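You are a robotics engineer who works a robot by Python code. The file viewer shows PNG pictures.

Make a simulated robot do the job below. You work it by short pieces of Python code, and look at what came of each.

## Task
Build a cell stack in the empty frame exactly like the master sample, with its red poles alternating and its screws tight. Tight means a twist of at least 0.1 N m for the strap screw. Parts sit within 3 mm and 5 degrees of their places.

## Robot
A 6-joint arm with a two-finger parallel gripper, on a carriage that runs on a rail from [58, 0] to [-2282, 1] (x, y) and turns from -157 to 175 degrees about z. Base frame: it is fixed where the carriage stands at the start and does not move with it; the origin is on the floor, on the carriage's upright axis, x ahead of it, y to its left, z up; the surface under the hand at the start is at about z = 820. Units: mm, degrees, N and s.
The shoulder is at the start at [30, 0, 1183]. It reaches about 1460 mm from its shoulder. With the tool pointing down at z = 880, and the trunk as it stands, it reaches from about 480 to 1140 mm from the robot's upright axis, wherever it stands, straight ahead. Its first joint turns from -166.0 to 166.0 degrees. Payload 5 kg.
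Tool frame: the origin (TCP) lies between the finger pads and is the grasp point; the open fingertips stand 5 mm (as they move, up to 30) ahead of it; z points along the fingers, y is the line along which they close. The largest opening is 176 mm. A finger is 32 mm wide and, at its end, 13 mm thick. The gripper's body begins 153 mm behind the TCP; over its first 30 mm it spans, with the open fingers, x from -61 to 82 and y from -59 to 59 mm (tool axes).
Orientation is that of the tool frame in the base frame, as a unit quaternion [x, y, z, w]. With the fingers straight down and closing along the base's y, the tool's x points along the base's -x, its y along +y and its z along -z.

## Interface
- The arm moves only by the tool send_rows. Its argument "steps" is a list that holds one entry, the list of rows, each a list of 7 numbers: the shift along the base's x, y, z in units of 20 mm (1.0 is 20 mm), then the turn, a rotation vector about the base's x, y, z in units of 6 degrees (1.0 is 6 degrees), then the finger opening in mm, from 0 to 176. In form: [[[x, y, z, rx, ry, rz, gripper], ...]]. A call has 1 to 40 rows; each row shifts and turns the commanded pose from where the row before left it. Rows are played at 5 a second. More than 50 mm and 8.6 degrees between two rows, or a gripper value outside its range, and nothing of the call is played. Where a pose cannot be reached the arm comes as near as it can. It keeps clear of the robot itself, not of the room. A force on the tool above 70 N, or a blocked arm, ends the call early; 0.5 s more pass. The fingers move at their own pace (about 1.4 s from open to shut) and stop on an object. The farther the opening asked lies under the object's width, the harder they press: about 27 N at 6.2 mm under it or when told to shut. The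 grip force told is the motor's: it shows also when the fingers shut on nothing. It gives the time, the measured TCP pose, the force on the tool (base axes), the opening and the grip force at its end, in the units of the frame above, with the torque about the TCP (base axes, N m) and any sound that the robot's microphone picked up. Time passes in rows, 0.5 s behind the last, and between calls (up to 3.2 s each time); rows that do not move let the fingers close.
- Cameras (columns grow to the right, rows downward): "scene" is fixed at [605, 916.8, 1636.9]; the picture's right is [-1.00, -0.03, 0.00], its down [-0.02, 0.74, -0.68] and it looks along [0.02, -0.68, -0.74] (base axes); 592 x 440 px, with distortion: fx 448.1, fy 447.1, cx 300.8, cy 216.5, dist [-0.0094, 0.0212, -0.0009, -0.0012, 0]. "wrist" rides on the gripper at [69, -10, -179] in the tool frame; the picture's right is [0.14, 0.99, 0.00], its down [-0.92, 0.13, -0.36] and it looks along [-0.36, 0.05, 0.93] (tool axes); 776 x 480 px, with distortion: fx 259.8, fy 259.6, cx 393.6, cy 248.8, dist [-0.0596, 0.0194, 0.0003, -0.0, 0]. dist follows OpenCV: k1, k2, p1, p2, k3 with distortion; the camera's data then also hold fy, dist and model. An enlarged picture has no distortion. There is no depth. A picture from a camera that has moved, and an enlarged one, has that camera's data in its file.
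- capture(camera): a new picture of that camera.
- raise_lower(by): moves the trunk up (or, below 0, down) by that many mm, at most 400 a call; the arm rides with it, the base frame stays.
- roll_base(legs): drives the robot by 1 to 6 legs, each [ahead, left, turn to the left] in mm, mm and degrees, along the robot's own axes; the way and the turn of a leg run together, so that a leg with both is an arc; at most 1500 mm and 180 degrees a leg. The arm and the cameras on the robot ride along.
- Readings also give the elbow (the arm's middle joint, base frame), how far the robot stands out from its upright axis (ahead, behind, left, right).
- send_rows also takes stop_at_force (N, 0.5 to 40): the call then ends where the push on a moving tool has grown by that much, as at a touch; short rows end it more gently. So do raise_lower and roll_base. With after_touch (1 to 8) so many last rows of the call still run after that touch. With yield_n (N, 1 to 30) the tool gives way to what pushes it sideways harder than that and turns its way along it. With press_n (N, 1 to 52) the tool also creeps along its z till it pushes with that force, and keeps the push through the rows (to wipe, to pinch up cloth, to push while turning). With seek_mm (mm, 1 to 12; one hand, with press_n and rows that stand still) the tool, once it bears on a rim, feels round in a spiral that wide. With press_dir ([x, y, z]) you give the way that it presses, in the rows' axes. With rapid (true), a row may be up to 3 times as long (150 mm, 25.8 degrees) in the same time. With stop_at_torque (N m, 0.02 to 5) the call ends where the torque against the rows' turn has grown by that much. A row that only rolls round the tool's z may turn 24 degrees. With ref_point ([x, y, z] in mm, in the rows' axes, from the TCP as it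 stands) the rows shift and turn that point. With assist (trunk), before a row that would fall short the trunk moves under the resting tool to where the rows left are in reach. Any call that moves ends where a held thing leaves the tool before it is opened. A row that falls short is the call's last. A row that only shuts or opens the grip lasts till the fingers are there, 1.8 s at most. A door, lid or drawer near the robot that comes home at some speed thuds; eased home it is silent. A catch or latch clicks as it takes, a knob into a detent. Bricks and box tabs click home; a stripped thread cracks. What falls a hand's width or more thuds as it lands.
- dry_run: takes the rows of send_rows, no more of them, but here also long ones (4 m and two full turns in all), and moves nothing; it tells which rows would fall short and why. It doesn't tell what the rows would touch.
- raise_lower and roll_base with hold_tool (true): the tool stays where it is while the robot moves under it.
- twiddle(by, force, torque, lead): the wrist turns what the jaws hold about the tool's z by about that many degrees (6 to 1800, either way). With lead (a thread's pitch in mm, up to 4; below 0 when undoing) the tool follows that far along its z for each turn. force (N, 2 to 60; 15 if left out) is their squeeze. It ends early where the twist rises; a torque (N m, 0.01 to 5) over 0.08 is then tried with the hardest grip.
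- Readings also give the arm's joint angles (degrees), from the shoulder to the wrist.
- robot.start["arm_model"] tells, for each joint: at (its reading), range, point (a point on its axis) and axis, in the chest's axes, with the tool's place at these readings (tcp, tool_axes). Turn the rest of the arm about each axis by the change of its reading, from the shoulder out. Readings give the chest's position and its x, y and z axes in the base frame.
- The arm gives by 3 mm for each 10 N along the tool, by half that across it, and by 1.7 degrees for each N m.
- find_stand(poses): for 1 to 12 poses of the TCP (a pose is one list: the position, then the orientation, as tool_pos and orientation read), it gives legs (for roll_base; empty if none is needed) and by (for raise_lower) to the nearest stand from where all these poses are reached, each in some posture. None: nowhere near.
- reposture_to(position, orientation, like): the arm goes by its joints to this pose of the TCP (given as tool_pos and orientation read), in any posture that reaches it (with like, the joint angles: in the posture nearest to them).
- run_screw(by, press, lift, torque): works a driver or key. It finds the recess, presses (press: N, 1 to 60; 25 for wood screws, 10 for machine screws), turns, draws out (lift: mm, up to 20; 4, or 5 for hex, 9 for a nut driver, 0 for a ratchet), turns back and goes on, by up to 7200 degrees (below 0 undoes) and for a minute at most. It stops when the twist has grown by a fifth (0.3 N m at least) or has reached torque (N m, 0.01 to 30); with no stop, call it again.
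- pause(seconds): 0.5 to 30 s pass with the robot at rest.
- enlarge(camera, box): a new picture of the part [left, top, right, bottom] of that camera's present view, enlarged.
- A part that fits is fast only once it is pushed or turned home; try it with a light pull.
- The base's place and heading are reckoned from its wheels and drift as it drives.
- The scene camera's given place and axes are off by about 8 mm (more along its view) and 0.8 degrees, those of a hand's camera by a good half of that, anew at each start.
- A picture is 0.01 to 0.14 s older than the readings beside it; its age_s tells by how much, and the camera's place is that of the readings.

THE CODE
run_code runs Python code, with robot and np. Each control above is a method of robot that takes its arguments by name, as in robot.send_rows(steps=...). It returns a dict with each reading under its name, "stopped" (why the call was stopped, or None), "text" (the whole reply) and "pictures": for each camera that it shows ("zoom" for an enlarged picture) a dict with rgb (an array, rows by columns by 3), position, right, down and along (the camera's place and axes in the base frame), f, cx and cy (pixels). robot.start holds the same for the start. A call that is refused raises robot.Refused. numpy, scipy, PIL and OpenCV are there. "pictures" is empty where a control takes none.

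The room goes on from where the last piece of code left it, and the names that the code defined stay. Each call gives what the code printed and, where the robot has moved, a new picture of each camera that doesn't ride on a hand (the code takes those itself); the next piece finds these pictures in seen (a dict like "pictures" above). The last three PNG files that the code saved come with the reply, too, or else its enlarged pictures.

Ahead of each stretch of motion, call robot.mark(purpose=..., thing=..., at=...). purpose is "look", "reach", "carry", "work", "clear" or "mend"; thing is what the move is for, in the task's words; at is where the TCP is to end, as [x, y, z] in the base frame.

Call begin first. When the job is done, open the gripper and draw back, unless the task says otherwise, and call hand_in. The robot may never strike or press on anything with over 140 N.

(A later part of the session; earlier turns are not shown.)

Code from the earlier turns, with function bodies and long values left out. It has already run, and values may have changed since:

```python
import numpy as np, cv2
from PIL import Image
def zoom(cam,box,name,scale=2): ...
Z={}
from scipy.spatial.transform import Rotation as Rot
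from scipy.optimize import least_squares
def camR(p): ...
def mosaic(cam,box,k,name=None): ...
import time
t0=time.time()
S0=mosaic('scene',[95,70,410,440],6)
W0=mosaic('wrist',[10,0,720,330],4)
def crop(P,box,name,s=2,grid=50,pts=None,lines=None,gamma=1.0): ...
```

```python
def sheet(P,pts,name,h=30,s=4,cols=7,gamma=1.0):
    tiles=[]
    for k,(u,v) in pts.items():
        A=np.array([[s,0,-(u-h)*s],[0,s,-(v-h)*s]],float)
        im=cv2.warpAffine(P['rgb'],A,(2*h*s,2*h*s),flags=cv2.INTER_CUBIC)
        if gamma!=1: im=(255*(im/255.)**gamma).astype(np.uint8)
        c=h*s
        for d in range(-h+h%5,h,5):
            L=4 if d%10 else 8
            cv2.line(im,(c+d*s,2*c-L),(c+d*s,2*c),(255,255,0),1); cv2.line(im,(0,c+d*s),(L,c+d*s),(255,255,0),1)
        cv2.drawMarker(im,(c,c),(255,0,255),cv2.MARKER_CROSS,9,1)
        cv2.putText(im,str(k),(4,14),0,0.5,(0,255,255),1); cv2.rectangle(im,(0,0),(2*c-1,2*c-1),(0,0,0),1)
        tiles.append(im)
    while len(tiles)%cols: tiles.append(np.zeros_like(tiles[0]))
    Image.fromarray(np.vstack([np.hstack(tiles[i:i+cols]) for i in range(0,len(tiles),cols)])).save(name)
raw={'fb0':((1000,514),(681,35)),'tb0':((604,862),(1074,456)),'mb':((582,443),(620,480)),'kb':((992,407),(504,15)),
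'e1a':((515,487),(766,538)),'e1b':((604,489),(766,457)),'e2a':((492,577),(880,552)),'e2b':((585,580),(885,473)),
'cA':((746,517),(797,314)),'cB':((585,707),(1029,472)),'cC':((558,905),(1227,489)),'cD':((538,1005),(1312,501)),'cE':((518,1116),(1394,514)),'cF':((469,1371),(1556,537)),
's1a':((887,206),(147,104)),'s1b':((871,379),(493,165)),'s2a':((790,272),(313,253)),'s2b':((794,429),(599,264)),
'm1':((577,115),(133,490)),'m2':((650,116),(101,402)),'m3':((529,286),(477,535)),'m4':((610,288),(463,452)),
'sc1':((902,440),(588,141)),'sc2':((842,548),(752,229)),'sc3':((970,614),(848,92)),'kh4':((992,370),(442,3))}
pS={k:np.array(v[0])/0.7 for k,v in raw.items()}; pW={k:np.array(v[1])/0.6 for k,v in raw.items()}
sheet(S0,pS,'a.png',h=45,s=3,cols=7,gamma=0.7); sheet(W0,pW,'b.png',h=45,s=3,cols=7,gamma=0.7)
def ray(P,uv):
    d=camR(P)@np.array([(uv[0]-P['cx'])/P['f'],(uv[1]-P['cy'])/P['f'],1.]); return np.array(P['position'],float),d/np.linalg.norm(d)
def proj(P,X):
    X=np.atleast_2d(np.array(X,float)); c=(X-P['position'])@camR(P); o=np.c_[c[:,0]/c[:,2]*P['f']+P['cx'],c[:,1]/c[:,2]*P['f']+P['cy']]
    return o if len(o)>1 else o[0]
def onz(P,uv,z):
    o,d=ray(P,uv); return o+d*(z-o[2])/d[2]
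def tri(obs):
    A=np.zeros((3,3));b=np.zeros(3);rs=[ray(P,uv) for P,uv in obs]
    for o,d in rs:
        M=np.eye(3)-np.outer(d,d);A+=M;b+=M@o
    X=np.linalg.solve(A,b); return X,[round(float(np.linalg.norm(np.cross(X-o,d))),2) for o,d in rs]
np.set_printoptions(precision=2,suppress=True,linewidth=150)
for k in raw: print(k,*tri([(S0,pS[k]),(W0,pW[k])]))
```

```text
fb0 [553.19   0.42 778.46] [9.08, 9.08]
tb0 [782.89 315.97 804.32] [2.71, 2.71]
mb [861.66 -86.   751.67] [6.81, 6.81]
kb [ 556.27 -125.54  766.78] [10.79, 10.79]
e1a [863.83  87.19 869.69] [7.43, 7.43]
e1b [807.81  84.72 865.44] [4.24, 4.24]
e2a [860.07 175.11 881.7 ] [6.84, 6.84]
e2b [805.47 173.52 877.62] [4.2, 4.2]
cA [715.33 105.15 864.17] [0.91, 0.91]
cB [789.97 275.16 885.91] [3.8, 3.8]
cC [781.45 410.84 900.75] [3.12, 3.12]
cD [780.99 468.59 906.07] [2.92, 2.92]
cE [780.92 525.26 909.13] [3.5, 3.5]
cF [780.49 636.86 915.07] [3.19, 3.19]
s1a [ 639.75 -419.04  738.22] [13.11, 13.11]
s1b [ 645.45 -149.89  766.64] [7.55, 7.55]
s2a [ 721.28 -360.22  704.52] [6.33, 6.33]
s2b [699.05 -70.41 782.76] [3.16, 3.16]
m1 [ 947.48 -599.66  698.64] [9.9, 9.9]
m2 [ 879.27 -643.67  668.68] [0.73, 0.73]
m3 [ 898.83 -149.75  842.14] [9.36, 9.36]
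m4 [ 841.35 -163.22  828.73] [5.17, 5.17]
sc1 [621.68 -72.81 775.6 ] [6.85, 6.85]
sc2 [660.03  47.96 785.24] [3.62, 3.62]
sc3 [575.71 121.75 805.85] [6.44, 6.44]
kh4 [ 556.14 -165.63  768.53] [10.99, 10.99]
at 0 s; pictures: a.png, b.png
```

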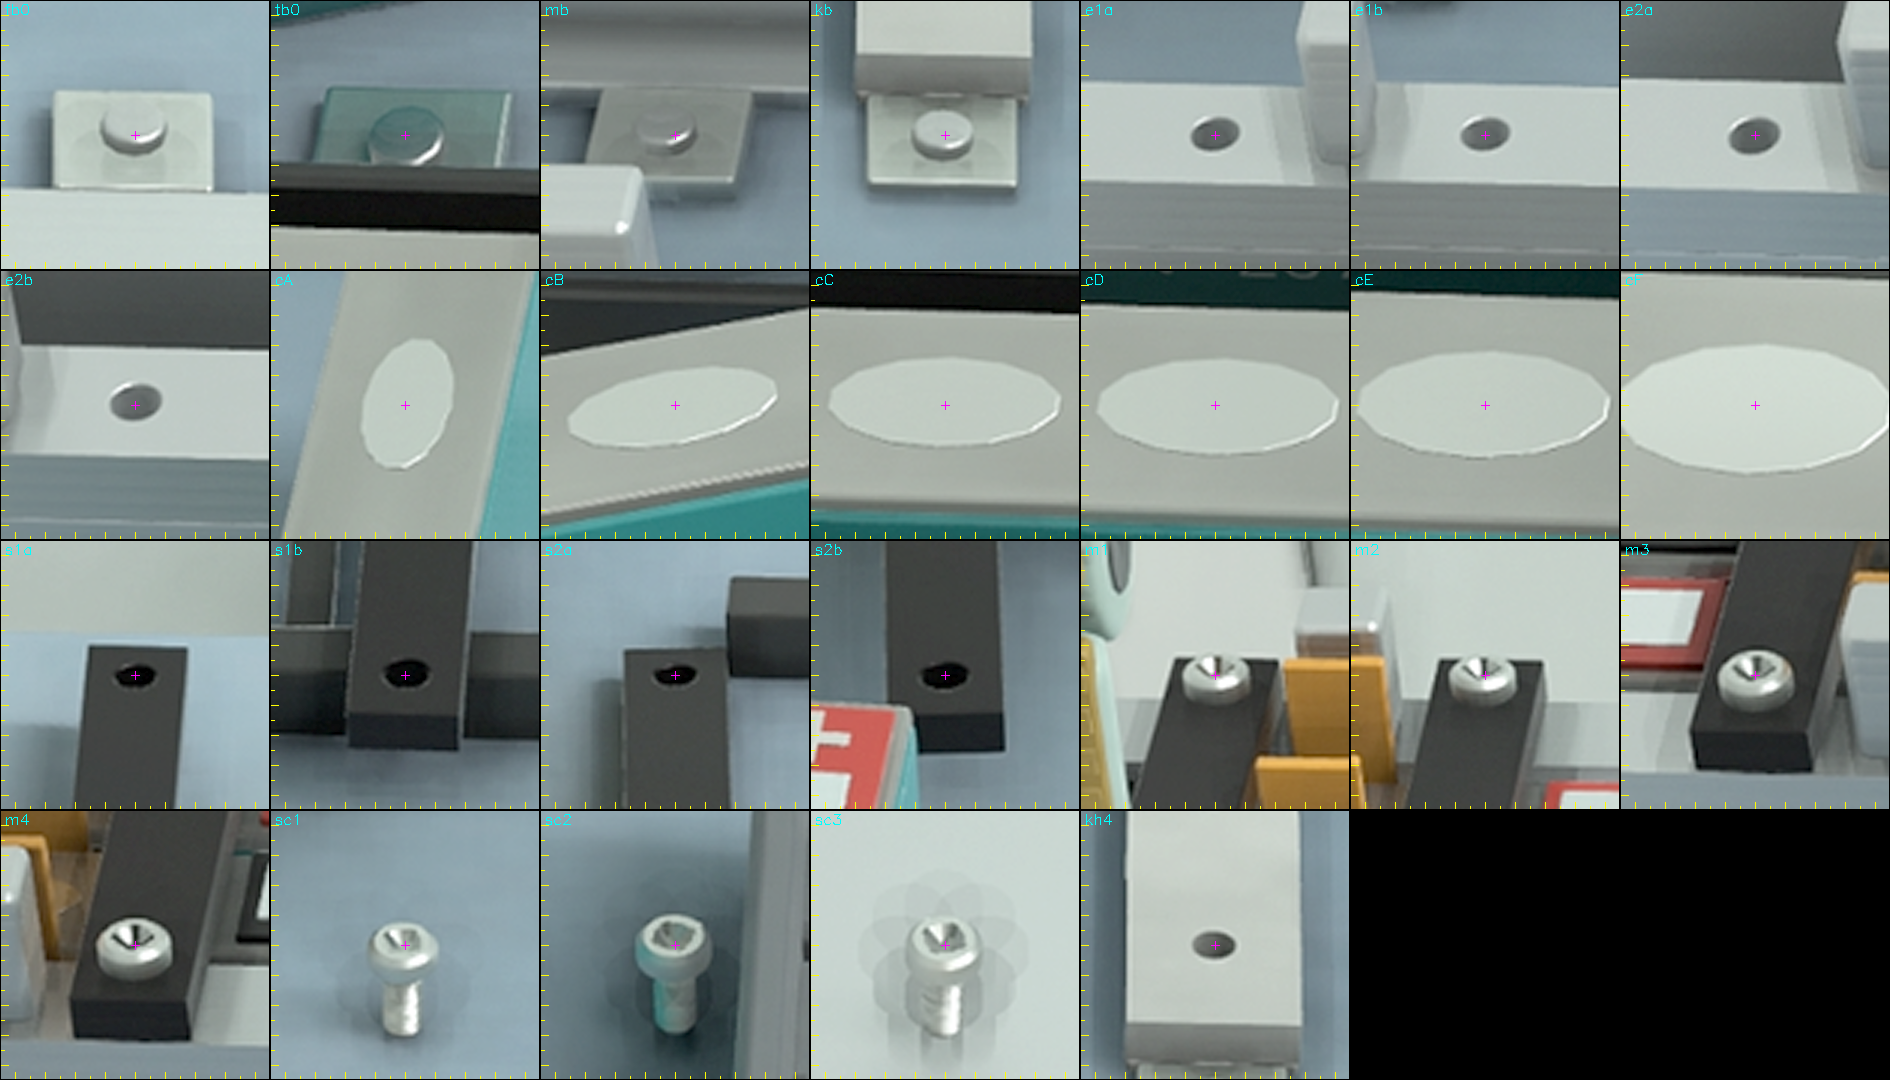

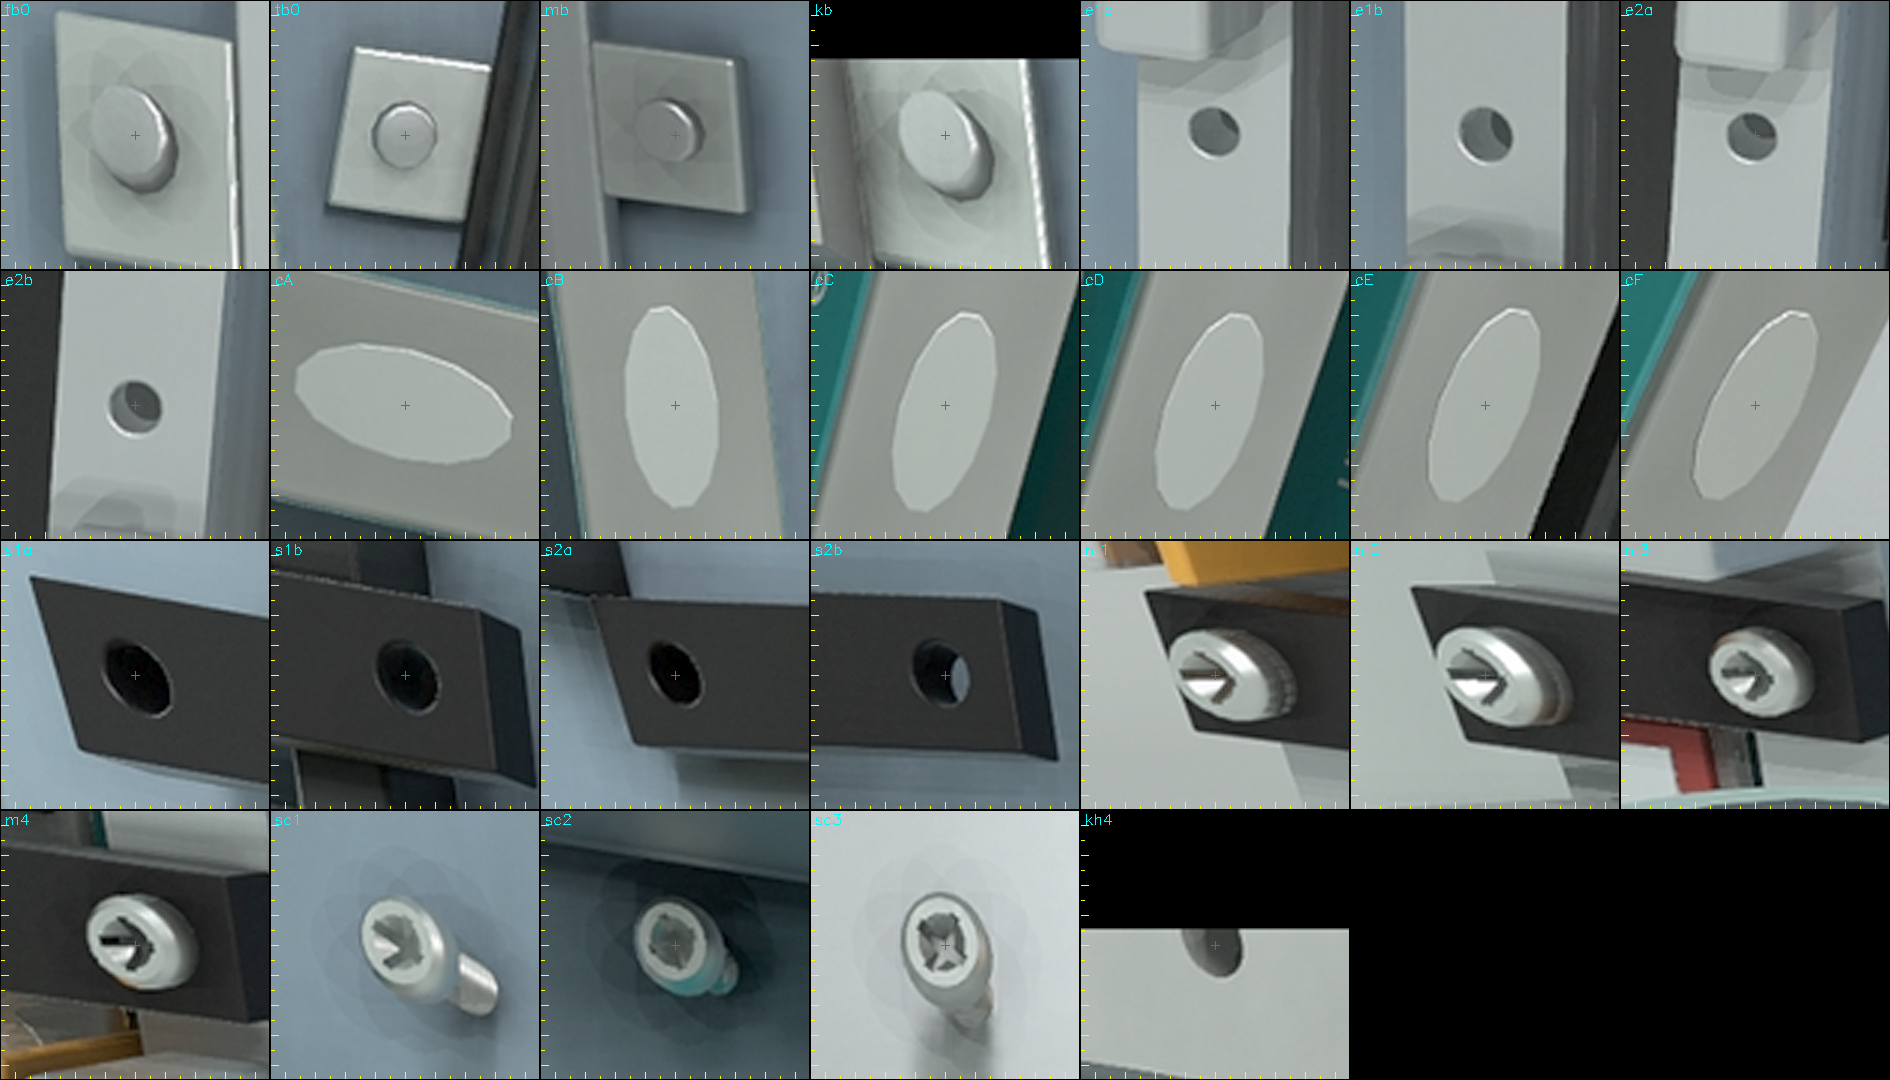

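```python
dS=dict(fb0=(-.5,-2.7),tb0=(.3,-1),mb=(-3,-2.7),kb=(-.7,-1.7),e1a=(.2,-.3),e1b=(.2,-.7),e2a=(-.2,.2),e2b=(.3,-1.2),cA=(.8,-.5),cB=(-.7,.8),cC=(0,-1.2),cD=(1,.7),cE=(-.5,-.3),cF=(.3,1.3),s1a=(.3,0),s1b=(.5,-.7),s2a=(0,-.3),s2b=(-.2,-.2),m1=(.3,-2.3),m2=(-.7,-2.3),m3=(0,-2.7),m4=(-.7,-3),sc1=(-.7,-2),sc2=(-.7,-3.3),sc3=(-.7,-2.7))
dW=dict(fb0=(-2,-1),tb0=(0,0),mb=(-3,-2),kb=(-2.3,1),e1a=(-.3,-1),e1b=(.2,0),e2a=(-.8,.8),e2b=(0,1.2),cA=(-.3,-.3),cB=(-1,.7),cC=(-.2,2.3),cD=(-1.7,2.3),cE=(-.5,.3),cF=(0,.3),s1a=(1.2,.8),s1b=(1,.5),s2a=(.5,-.2),s2b=(-1,-.7),m1=(-2.7,-1),m2=(-3,-.7),m3=(-3,-1),m4=(-2.7,-1.7),sc1=(-3,-2.3),sc2=(-1.3,-1.7),sc3=(-1.7,-1.3))
oS={k:pS[k]+dS[k] for k in dS}; oW={k:pW[k]+dW[k] for k in dW}
a=crop(W0,[880,860,1180,1220],None,s=3,grid=20); b=crop(W0,[2090,1000,2390,1360],None,s=3,grid=20)
Image.fromarray(np.hstack([a,b])).save('a.png')
a=crop(S0,[640,0,840,300],None,s=4,grid=20); b=crop(S0,[520,380,720,680],None,s=4,grid=20)
Image.fromarray(np.hstack([a,b])).save('b.png')
```

```text
at 0 s; pictures: a.png, b.png
```

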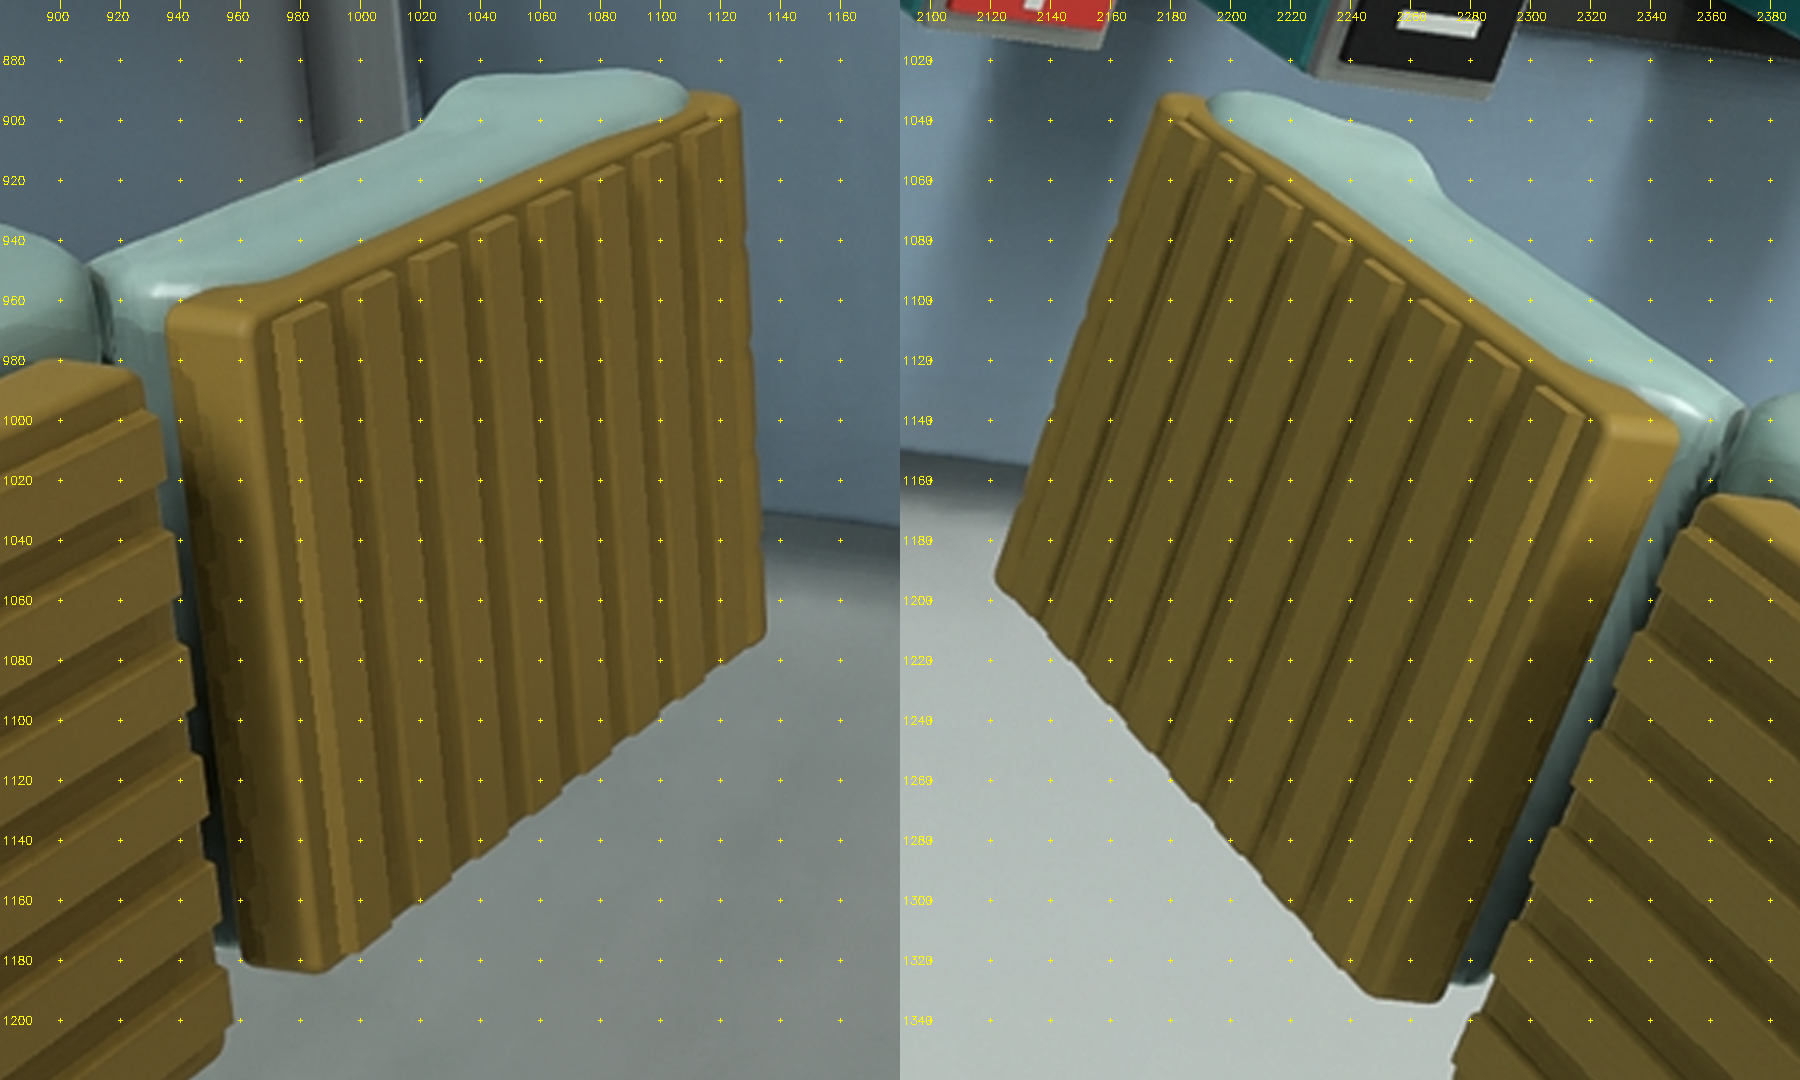

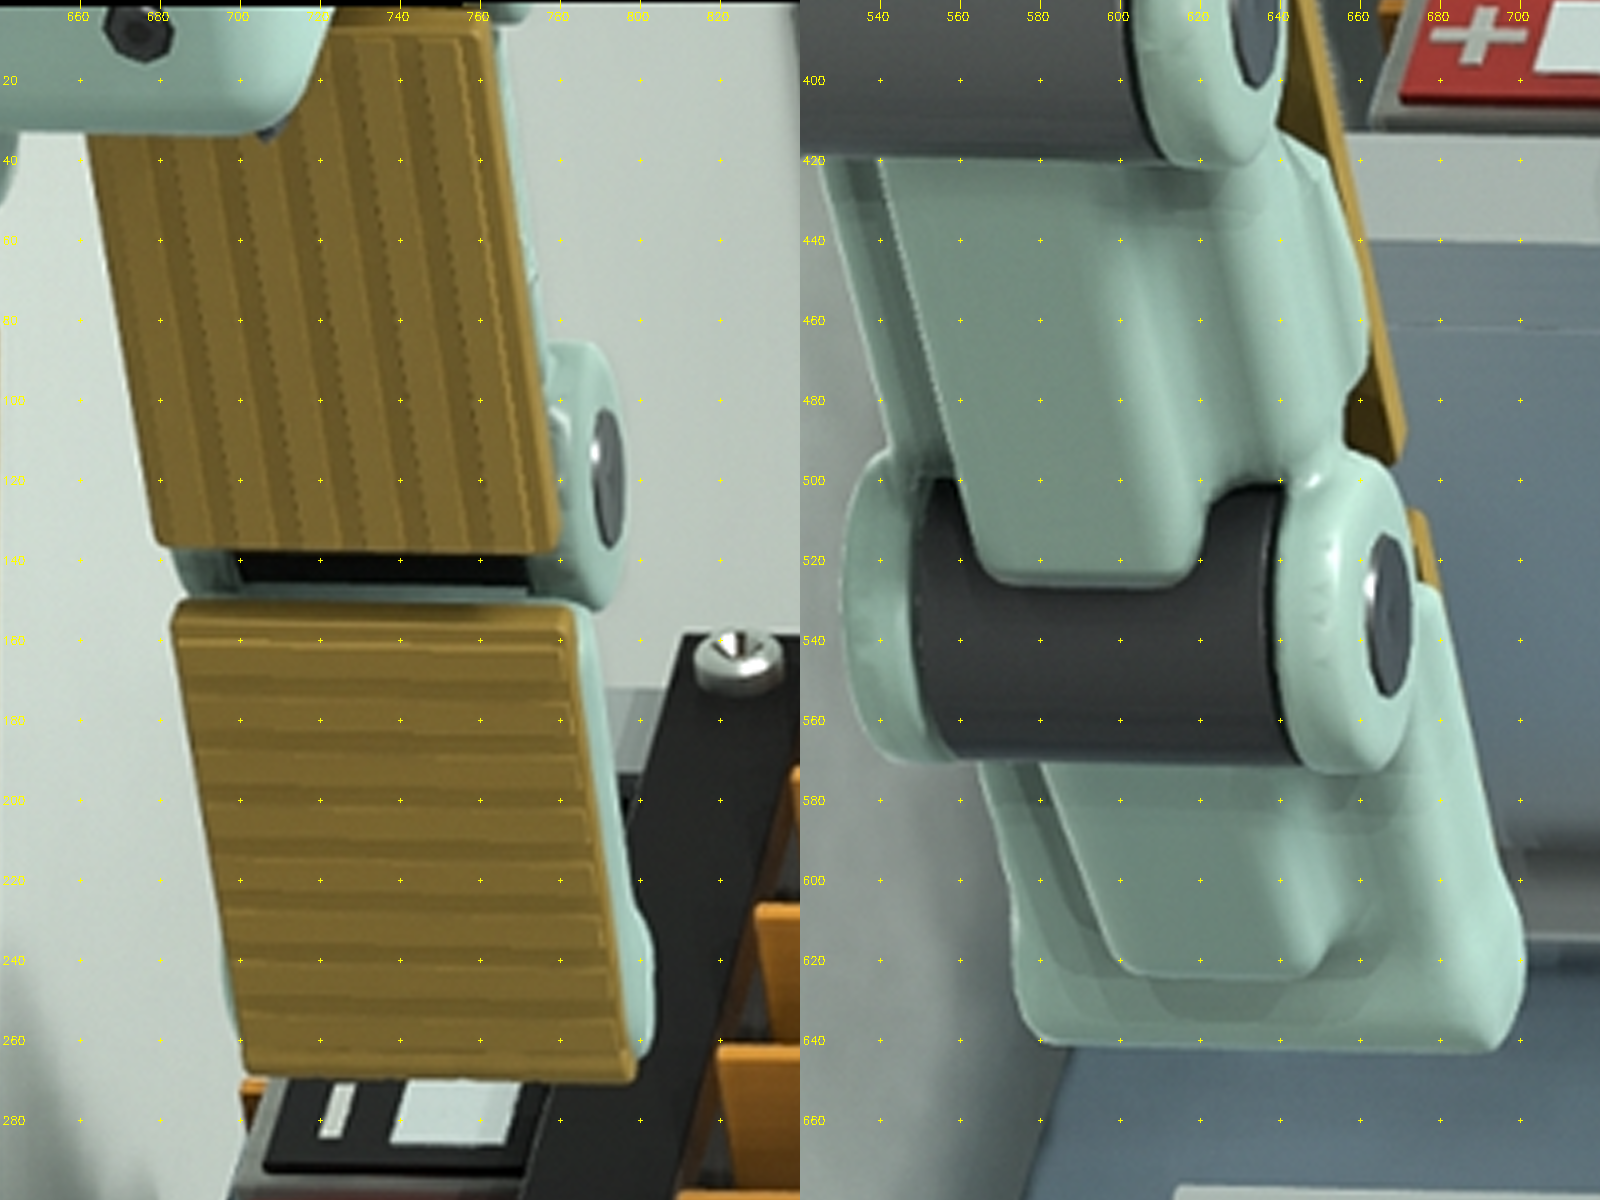

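```python
Rt0=Rot.from_quat(W0['q']).as_matrix()
Rm=Rt0.T@camR(W0); tm=Rt0.T@(W0['position']-W0['tcp']); print(Rm,tm)
# nominal mount
def toolpose(P):  # tool pose that belongs to a wrist picture
    R=camR(P)@Rm.T; return R,np.array(P['position'])-R@tm
VIEWS={'S0':S0,'W0':W0}
OBS=[('S0',k,oS[k],0.8) for k in oS]+[('W0',k,oW[k],0.8) for k in oW]
# finger pad corners: (view, sx, sy, tip?, uv, width)
FOBS=[('W0',1,-1,1,(1126.5,894)),('W0',-1,-1,1,(1136,1073)),('W0',1,-1,0,(962,965)),('W0',-1,-1,0,(987,1186)),
('W0',1,1,1,(2175,1033)),('W0',-1,1,1,(2120.5,1194)),('W0',1,1,0,(2326,1140)),('W0',-1,1,0,(2246,1333)),
('S0',-1,-1,1,(701.5,269.5)),('S0',1,-1,1,(797.5,271)),('S0',-1,-1,0,(682.5,154.5)),('S0',1,-1,0,(780,156.5))]
SAMEZ=[['fb0','tb0','mb','kb'],['e1a','e1b','e2a','e2b'],['cA','cB'],['cC','cD','cE','cF'],['m1','m2','m3','m4'],['s1a','s1b'],['s2a','s2b'],['sc1','sc2']]
SAMED=[[('s1a','s1b'),('s2a','s2b'),('m1','m3'),('m2','m4')],[('e1a','e1b'),('e2a','e2b'),('m1','m2'),('m3','m4')]]
ZFIX={}
CAL={'scene':np.zeros(6),'wrist':np.zeros(6)}
def corr(P,d=None):
    if d is None: d=CAL[P['cam']]
    R=camR(P); Rn=R@Rot.from_rotvec(np.radians(d[3:])).as_matrix()
    Q=dict(P); Q['position']=np.array(P['position'])+R@d[:3]; Q['right'],Q['down'],Q['along']=Rn.T; return Q
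PT={}
def BA(verbose=True,sp=0.3,sr=0.05):
    names=sorted({o[1] for o in OBS}); idx={n:i for i,n in enumerate(names)}
    wv=[v for v in VIEWS if VIEWS[v]['cam']=='wrist' and any(o[0]==v for o in OBS)]
    X0=[]
    for n in names:
        if n in PT: X0.append(PT[n])
        else:
            ob=[(corr(VIEWS[o[0]]),o[2]) for o in OBS if o[1]==n]
            X0.append(tri(ob)[0] if len(ob)>1 else onz(*ob[0],850))
    base={v:(camR(VIEWS[v]),np.array(VIEWS[v]['position'],float)) for v in VIEWS}
    R0,t0=toolpose(W0)
    nw=len(wv)
    def cams(x):
        C={}
        for v,(R,t) in base.items():
            if VIEWS[v]['cam']=='scene': d=x[:6]
            else:
                d=x[6:12]
                if v in wv:
                    e=x[16+6*wv.index(v):22+6*wv.index(v)]
                    dR=Rot.from_rotvec(np.radians(e[3:])).as_matrix(); c=t-R@Rm.T@tm
                    t=c+dR@(t-c)+e[:3]; R=dR@R
            C[v]=(R@Rot.from_rotvec(np.radians(d[3:])).as_matrix(),t+R@d[:3])
        return C
    def pr(C,v,X):
        R,t=C[v]; c=(X-t)@R; P=VIEWS[v]; return np.array([c[0]/c[2]*P['f']+P['cx'],c[1]/c[2]*P['f']+P['cy']])
    def res(x):
        C=cams(x); X=x[16+6*nw:].reshape(-1,3); r=[]
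        for v,n,uv,s in OBS: r+=list((pr(C,v,X[idx[n]])-uv)/s)
        a,hw,zt,L=x[12:16]
        e=x[16+6*wv.index('W0'):22+6*wv.index('W0')]; dR=Rot.from_rotvec(np.radians(e[3:])).as_matrix()
        for v,sx,sy,tip,uv in FOBS:
            r+=list((pr(C,v,t0+e[:3]+dR@R0@np.array([sx*a,sy*hw,zt if tip else zt-L]))-uv)/1.5)
        r+=[(hw-88.3)/0.5,(zt-5)/0.7]
        r+=list(x[:3]/[6,6,10])+list(x[3:6]/0.7)+list(x[6:9]/4)+list(x[9:12]/0.45)
        for i in range(nw): r+=list(x[16+6*i:19+6*i]/sp)+list(x[19+6*i:22+6*i]/sr)
        for g in SAMEZ:
            z=np.array([X[idx[n]][2] for n in g if n in idx]); r+=list((z-z.mean())/0.15)
        for g in SAMED:
            z=np.array([np.linalg.norm(X[idx[a_]]-X[idx[b_]]) for a_,b_ in g]); r+=list((z-z.mean())/0.2)
        for n,(z,s) in ZFIX.items(): r.append((X[idx[n]][2]-z)/s)
        return np.array(r)
    x0=np.r_[CAL['scene'],CAL['wrist'],14,88.3,5,40,np.zeros(6*nw),np.ravel(X0)]
    s=least_squares(res,x0,loss='soft_l1',f_scale=2.0,x_scale='jac')
    x=s.x; CAL['scene']=x[:6].copy(); CAL['wrist']=x[6:12].copy()
    cov=np.linalg.pinv(s.jac.T@s.jac); sd=np.sqrt(np.diag(cov))
    X=x[16+6*nw:].reshape(-1,3); SD=sd[16+6*nw:].reshape(-1,3)
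    for n in names: PT[n]=X[idx[n]].copy()
    r=res(x); print('rms',np.sqrt(np.mean(r**2)),'scene',x[:6],sd[:6],'\nwrist',x[6:12],sd[6:12],'pad',x[12:16])
    for i,v in enumerate(wv): print(v,x[16+6*i:22+6*i])
    for i,o in enumerate(OBS):
        if np.abs(r[2*i:2*i+2]).max()>2.5: print('big',o[0],o[1],r[2*i:2*i+2]*o[3])
    if verbose:
        for n in names: print(n,PT[n],SD[idx[n]])
        print('finger res',r[2*len(OBS):2*len(OBS)+2*len(FOBS)]*1.5)
    return x
x=BA()
```

```text
[[ 0.14 -0.92 -0.36]
 [ 0.99  0.13  0.05]
 [-0.   -0.36  0.93]] [  69.36   -9.4  -178.46]
rms 3.4821859870526413 scene [ -8.46  -6.61 -13.61   0.67   0.14  -0.73] [2.22 2.11 6.46 0.11 0.13 0.13] 
wrist [ 0.04 -1.29 17.37  0.37  0.14  0.06] [0.43 0.51 1.17 0.15 0.12 0.06] pad [15.7  88.42  4.87 42.21]
W0 [-0.02  0.   -0.02  0.01 -0.03  0.  ]
big S0 s2b [10.14 31.05]
big W0 s2a [-15.51   1.44]
cA [719.96 124.02 908.21] [0.99 1.11 2.68]
cB [791.73 274.01 908.18] [0.84 0.56 2.67]
cC [784.97 402.15 912.16] [0.89 1.26 2.76]
cD [784.95 458.35 912.16] [0.93 1.66 2.76]
cE [784.93 514.36 912.17] [0.97 2.09 2.77]
cF [784.78 626.75 912.16] [1.09 2.98 2.79]
e1a [856.32 108.66 912.41] [0.97 1.21 2.6 ]
e1b [804.5  108.22 912.43] [0.81 1.2  2.6 ]
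e2a [856.3  183.69 912.41] [0.96 0.75 2.6 ]
e2b [804.49 183.25 912.42] [0.8  0.73 2.6 ]
fb0 [568.62  24.27 826.19] [2.11 1.93 3.42]
kb [574.28 -82.87 826.16] [2.09 2.76 3.42]
m1 [ 875.81 -274.12  927.04] [1.26 4.24 2.74]
m2 [ 824.08 -274.72  927.12] [1.09 4.25 2.74]
m3 [875.93 -68.9  927.01] [1.12 2.59 2.73]
m4 [824.18 -69.41 926.98] [0.92 2.61 2.73]
mb [849.34 -33.4  826.16] [1.23 2.39 3.42]
s1a [ 654.22 -293.22  843.3 ] [1.68 4.52 3.45]
s1b [657.14 -87.86 843.1 ] [1.51 2.9  3.46]
s2a [ 723.87 -244.95  816.28] [1.37 4.24 3.81]
s2b [702.14 -41.25 816.63] [1.37 2.62 3.83]
sc1 [634.28 -31.12 838.26] [1.63 2.34 3.36]
sc2 [668.46  72.52 838.25] [1.4  1.55 3.36]
sc3 [588.36 132.49 843.76] [1.89 1.14 3.33]
tb0 [784.28 312.67 826.17] [1.06 0.77 3.41]
finger res [-1.03 -2.3  -2.75 -4.01  2.64  1.43  0.33  1.6   1.   -1.78  1.21 -2.25 -1.05  0.76 -0.7   2.47  0.02 -0.75 -1.05  0.26 -0.69 -0.14  0.14  0.39]
at 0 s; pictures: none, as the robot has not moved
```

```python
SAMEZ=[['fb0','tb0','mb','kb'],['e1a','e1b','e2a','e2b'],['cA','cB'],['cC','cD','cE','cF'],['m1','m2','m3','m4'],['s1a','s1b'],['sc1','sc2']]
NP=18
def BA(verbose=True,sp=0.3,sr=0.05,hws=3.0,zts=1.5):
    names=sorted({o[1] for o in OBS}); idx={n:i for i,n in enumerate(names)}
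    wv=[v for v in VIEWS if VIEWS[v]['cam']=='wrist' and any(o[0]==v for o in OBS)]
    X0=[]
    for n in names:
        if n in PT: X0.append(PT[n])
        else:
            ob=[(corr(VIEWS[o[0]]),o[2]) for o in OBS if o[1]==n]
            X0.append(tri(ob)[0] if len(ob)>1 else onz(*ob[0],850))
    base={v:(camR(VIEWS[v]),np.array(VIEWS[v]['position'],float)) for v in VIEWS}
    R0,t0=toolpose(W0)
    nw=len(wv)
    def cams(x):
        C={}
        for v,(R,t) in base.items():
            if VIEWS[v]['cam']=='scene': d=x[:6]
            else:
                d=x[6:12]
                if v in wv:
                    e=x[NP+6*wv.index(v):NP+6+6*wv.index(v)]
                    dR=Rot.from_rotvec(np.radians(e[3:])).as_matrix(); c=t-R@Rm.T@tm
                    t=c+dR@(t-c)+e[:3]; R=dR@R
            C[v]=(R@Rot.from_rotvec(np.radians(d[3:])).as_matrix(),t+R@d[:3])
        return C
    def pr(C,v,X):
        R,t=C[v]; c=(X-t)@R; P=VIEWS[v]; return np.array([c[0]/c[2]*P['f']+P['cx'],c[1]/c[2]*P['f']+P['cy']])
    def res(x):
        C=cams(x); X=x[NP+6*nw:].reshape(-1,3); r=[]
        for v,n,uv,s in OBS: r+=list((pr(C,v,X[idx[n]])-uv)/s)
        a,hw,zt,L,hw2,asym=x[12:NP]
        e=x[NP+6*wv.index('W0'):NP+6+6*wv.index('W0')]; dR=Rot.from_rotvec(np.radians(e[3:])).as_matrix()
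        for v,sx,sy,tip,uv in FOBS:
            r+=list((pr(C,v,t0+e[:3]+dR@R0@np.array([sx*a,sy*(hw if tip else hw2)+asym,zt if tip else zt-L]))-uv)/1.5)
        r+=[(hw-88.3)/hws,(zt-5)/zts,asym/0.1]
        r+=list(x[:3]/[6,6,10])+list(x[3:6]/0.7)+list(x[6:9]/4)+list(x[9:12]/0.45)
        for i in range(nw): r+=list(x[NP+6*i:NP+3+6*i]/sp)+list(x[NP+3+6*i:NP+6+6*i]/sr)
        for g in SAMEZ:
            z=np.array([X[idx[n]][2] for n in g if n in idx]); r+=list((z-z.mean())/0.15)
        for g in SAMED:
            z=np.array([np.linalg.norm(X[idx[a_]]-X[idx[b_]]) for a_,b_ in g]); r+=list((z-z.mean())/0.2)
        for n,(z,s) in ZFIX.items(): r.append((X[idx[n]][2]-z)/s)
        return np.array(r)
    x0=np.r_[CAL['scene'],CAL['wrist'],14,88.3,5,40,88.3,0,np.zeros(6*nw),np.ravel(X0)]
    s=least_squares(res,x0,loss='soft_l1',f_scale=2.0,x_scale='jac')
    x=s.x; CAL['scene']=x[:6].copy(); CAL['wrist']=x[6:12].copy()
    cov=np.linalg.pinv(s.jac.T@s.jac); sd=np.sqrt(np.diag(cov))
    X=x[NP+6*nw:].reshape(-1,3); SD=sd[NP+6*nw:].reshape(-1,3)
    for n in names: PT[n]=X[idx[n]].copy()
    r=res(x); print('rms',np.sqrt(np.mean(r**2)),'scene',x[:6],sd[:6],'\nwrist',x[6:12],sd[6:12],'pad',x[12:NP])
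    for i,v in enumerate(wv): print(v,x[NP+6*i:NP+6+6*i])
    for i,o in enumerate(OBS):
        if np.abs(r[2*i:2*i+2]).max()>2.5: print('big',o[0],o[1],r[2*i:2*i+2]*o[3])
    if verbose:
        for n in names: print(n,PT[n],SD[idx[n]])
        print('finger res',r[2*len(OBS):2*len(OBS)+2*len(FOBS)]*1.5)
    return x
x=BA()
```

```text
rms 0.43850522330966873 scene [ -5.7   -2.92 -17.45   0.83  -0.03  -0.49] [ 2.95  2.91 11.54  0.1   0.13  0.13] 
wrist [ 0.65 -2.8  14.62 -0.06 -0.04  0.07] [0.43 0.77 2.97 0.17 0.11 0.05] pad [16.04 89.2   4.26 40.97 90.77 -0.  ]
W0 [-0.01 -0.   -0.01 -0.   -0.01  0.  ]
cA [720.41 122.67 907.23] [1.52 1.87 3.94]
cB [792.86 273.64 907.22] [0.91 0.61 3.94]
cC [786.13 402.72 911.21] [0.98 2.15 3.92]
cD [786.16 459.28 911.2 ] [1.01 2.91 3.92]
cE [786.18 515.61 911.22] [1.05 3.68 3.92]
cF [786.11 628.6  911.19] [1.14 5.24 3.93]
e1a [857.89 106.67 911.66] [1.08 2.09 3.88]
e1b [805.51 106.48 911.67] [0.84 2.09 3.88]
e2a [857.91 182.41 911.66] [1.07 1.12 3.88]
e2b [805.54 182.18 911.67] [0.83 1.1  3.88]
fb0 [568.7   22.69 824.68] [3.58 3.26 5.04]
kb [574.19 -85.26 824.66] [3.51 4.75 5.04]
m1 [ 877.71 -282.81  925.09] [1.41 7.56 3.89]
m2 [ 825.35 -283.01  925.14] [1.06 7.57 3.89]
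m3 [877.87 -74.01 925.12] [1.31 4.63 3.89]
m4 [825.5  -74.15 925.1 ] [0.92 4.64 3.89]
mb [851.28 -37.03 824.67] [1.3  4.08 5.04]
s1a [ 654.   -300.27  840.44] [2.52 7.79 4.94]
s1b [657.16 -91.5  840.46] [2.41 4.88 4.95]
s2a [ 723.47 -230.68  827.87] [1.71 6.8  5.08]
s2b [705.2  -23.95 850.97] [1.8  3.93 4.81]
sc1 [634.46 -33.55 836.71] [2.69 4.02 4.91]
sc2 [668.99  70.76 836.69] [2.24 2.59 4.91]
sc3 [588.47 131.35 841.85] [3.26 1.79 4.83]
tb0 [785.9  312.36 824.69] [1.16 1.04 5.03]
finger res [ 0.5  -0.12 -0.35 -0.98  0.27  0.98 -0.55 -0.43  0.24 -0.71 -0.45 -0.18  0.23  0.12 -0.09  0.65 -0.89 -1.   -0.52 -0.47 -0.65  0.98  1.41  0.99]
at 0 s; pictures: none, as the robot has not moved
```

```python
Sc=corr(S0); Wc=corr(W0)
zt=819.7
for n,uv,z in [('table far right',(1662,289),zt),('table near right',(1888,2270),zt),('table near left',(80,2235),zt),('table left mid',(560,700),zt),
 ('drv butt',(1607,388),zt+20),('drv tip',(1592,686),zt+3),('sc4 foot',(1674,872),zt),('sc4 head',(1677,841),836.7),('sc1 foot',(1288,657),zt),('sc2 foot',(1203,811),zt),
 ('frame near L',(1205,1210),zt),('frame near R',(1660,1220),zt),('frame far L',(1262,750),825),('frame far R',(1597,757),825),('sc3 foot',(1385,907),825)]:
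    print(n,onz(Sc,uv,z))
S1=mosaic('scene',[330,0,592,260],3); crop(S1,[0,0,S1['rgb'].shape[1],S1['rgb'].shape[0]],'a.png',s=1.6,grid=50)
crop(S0,[1500,340,1740,720],'b.png',s=3.5,grid=20)
crop(S0,[1180,660,1720,1280],'c.png',s=2.4,grid=20,gamma=0.75)
```

```text
table far right [ 438.63 -346.13  819.7 ]
table near right [439.1  669.71 819.7 ]
table near left [963.89 677.87 819.7 ]
table left mid [968.89  11.16 819.7 ]
drv butt [ 476.81 -224.21  839.7 ]
drv tip [492.86 -13.3  822.7 ]
sc4 foot [462.52 103.48 819.7 ]
sc4 head [462.98 101.5  836.7 ]
sc1 foot [634.34 -31.76 819.7 ]
sc2 foot [668.8   73.26 819.7 ]
frame near L [656.43 294.02 819.7 ]
frame near R [480.72 292.5  819.7 ]
frame far L [643.94  38.38 825.  ]
frame far R [493.19  37.29 825.  ]
sc3 foot [587.96 134.26 825.  ]
at 0 s; pictures: a.png, b.png, c.png
```

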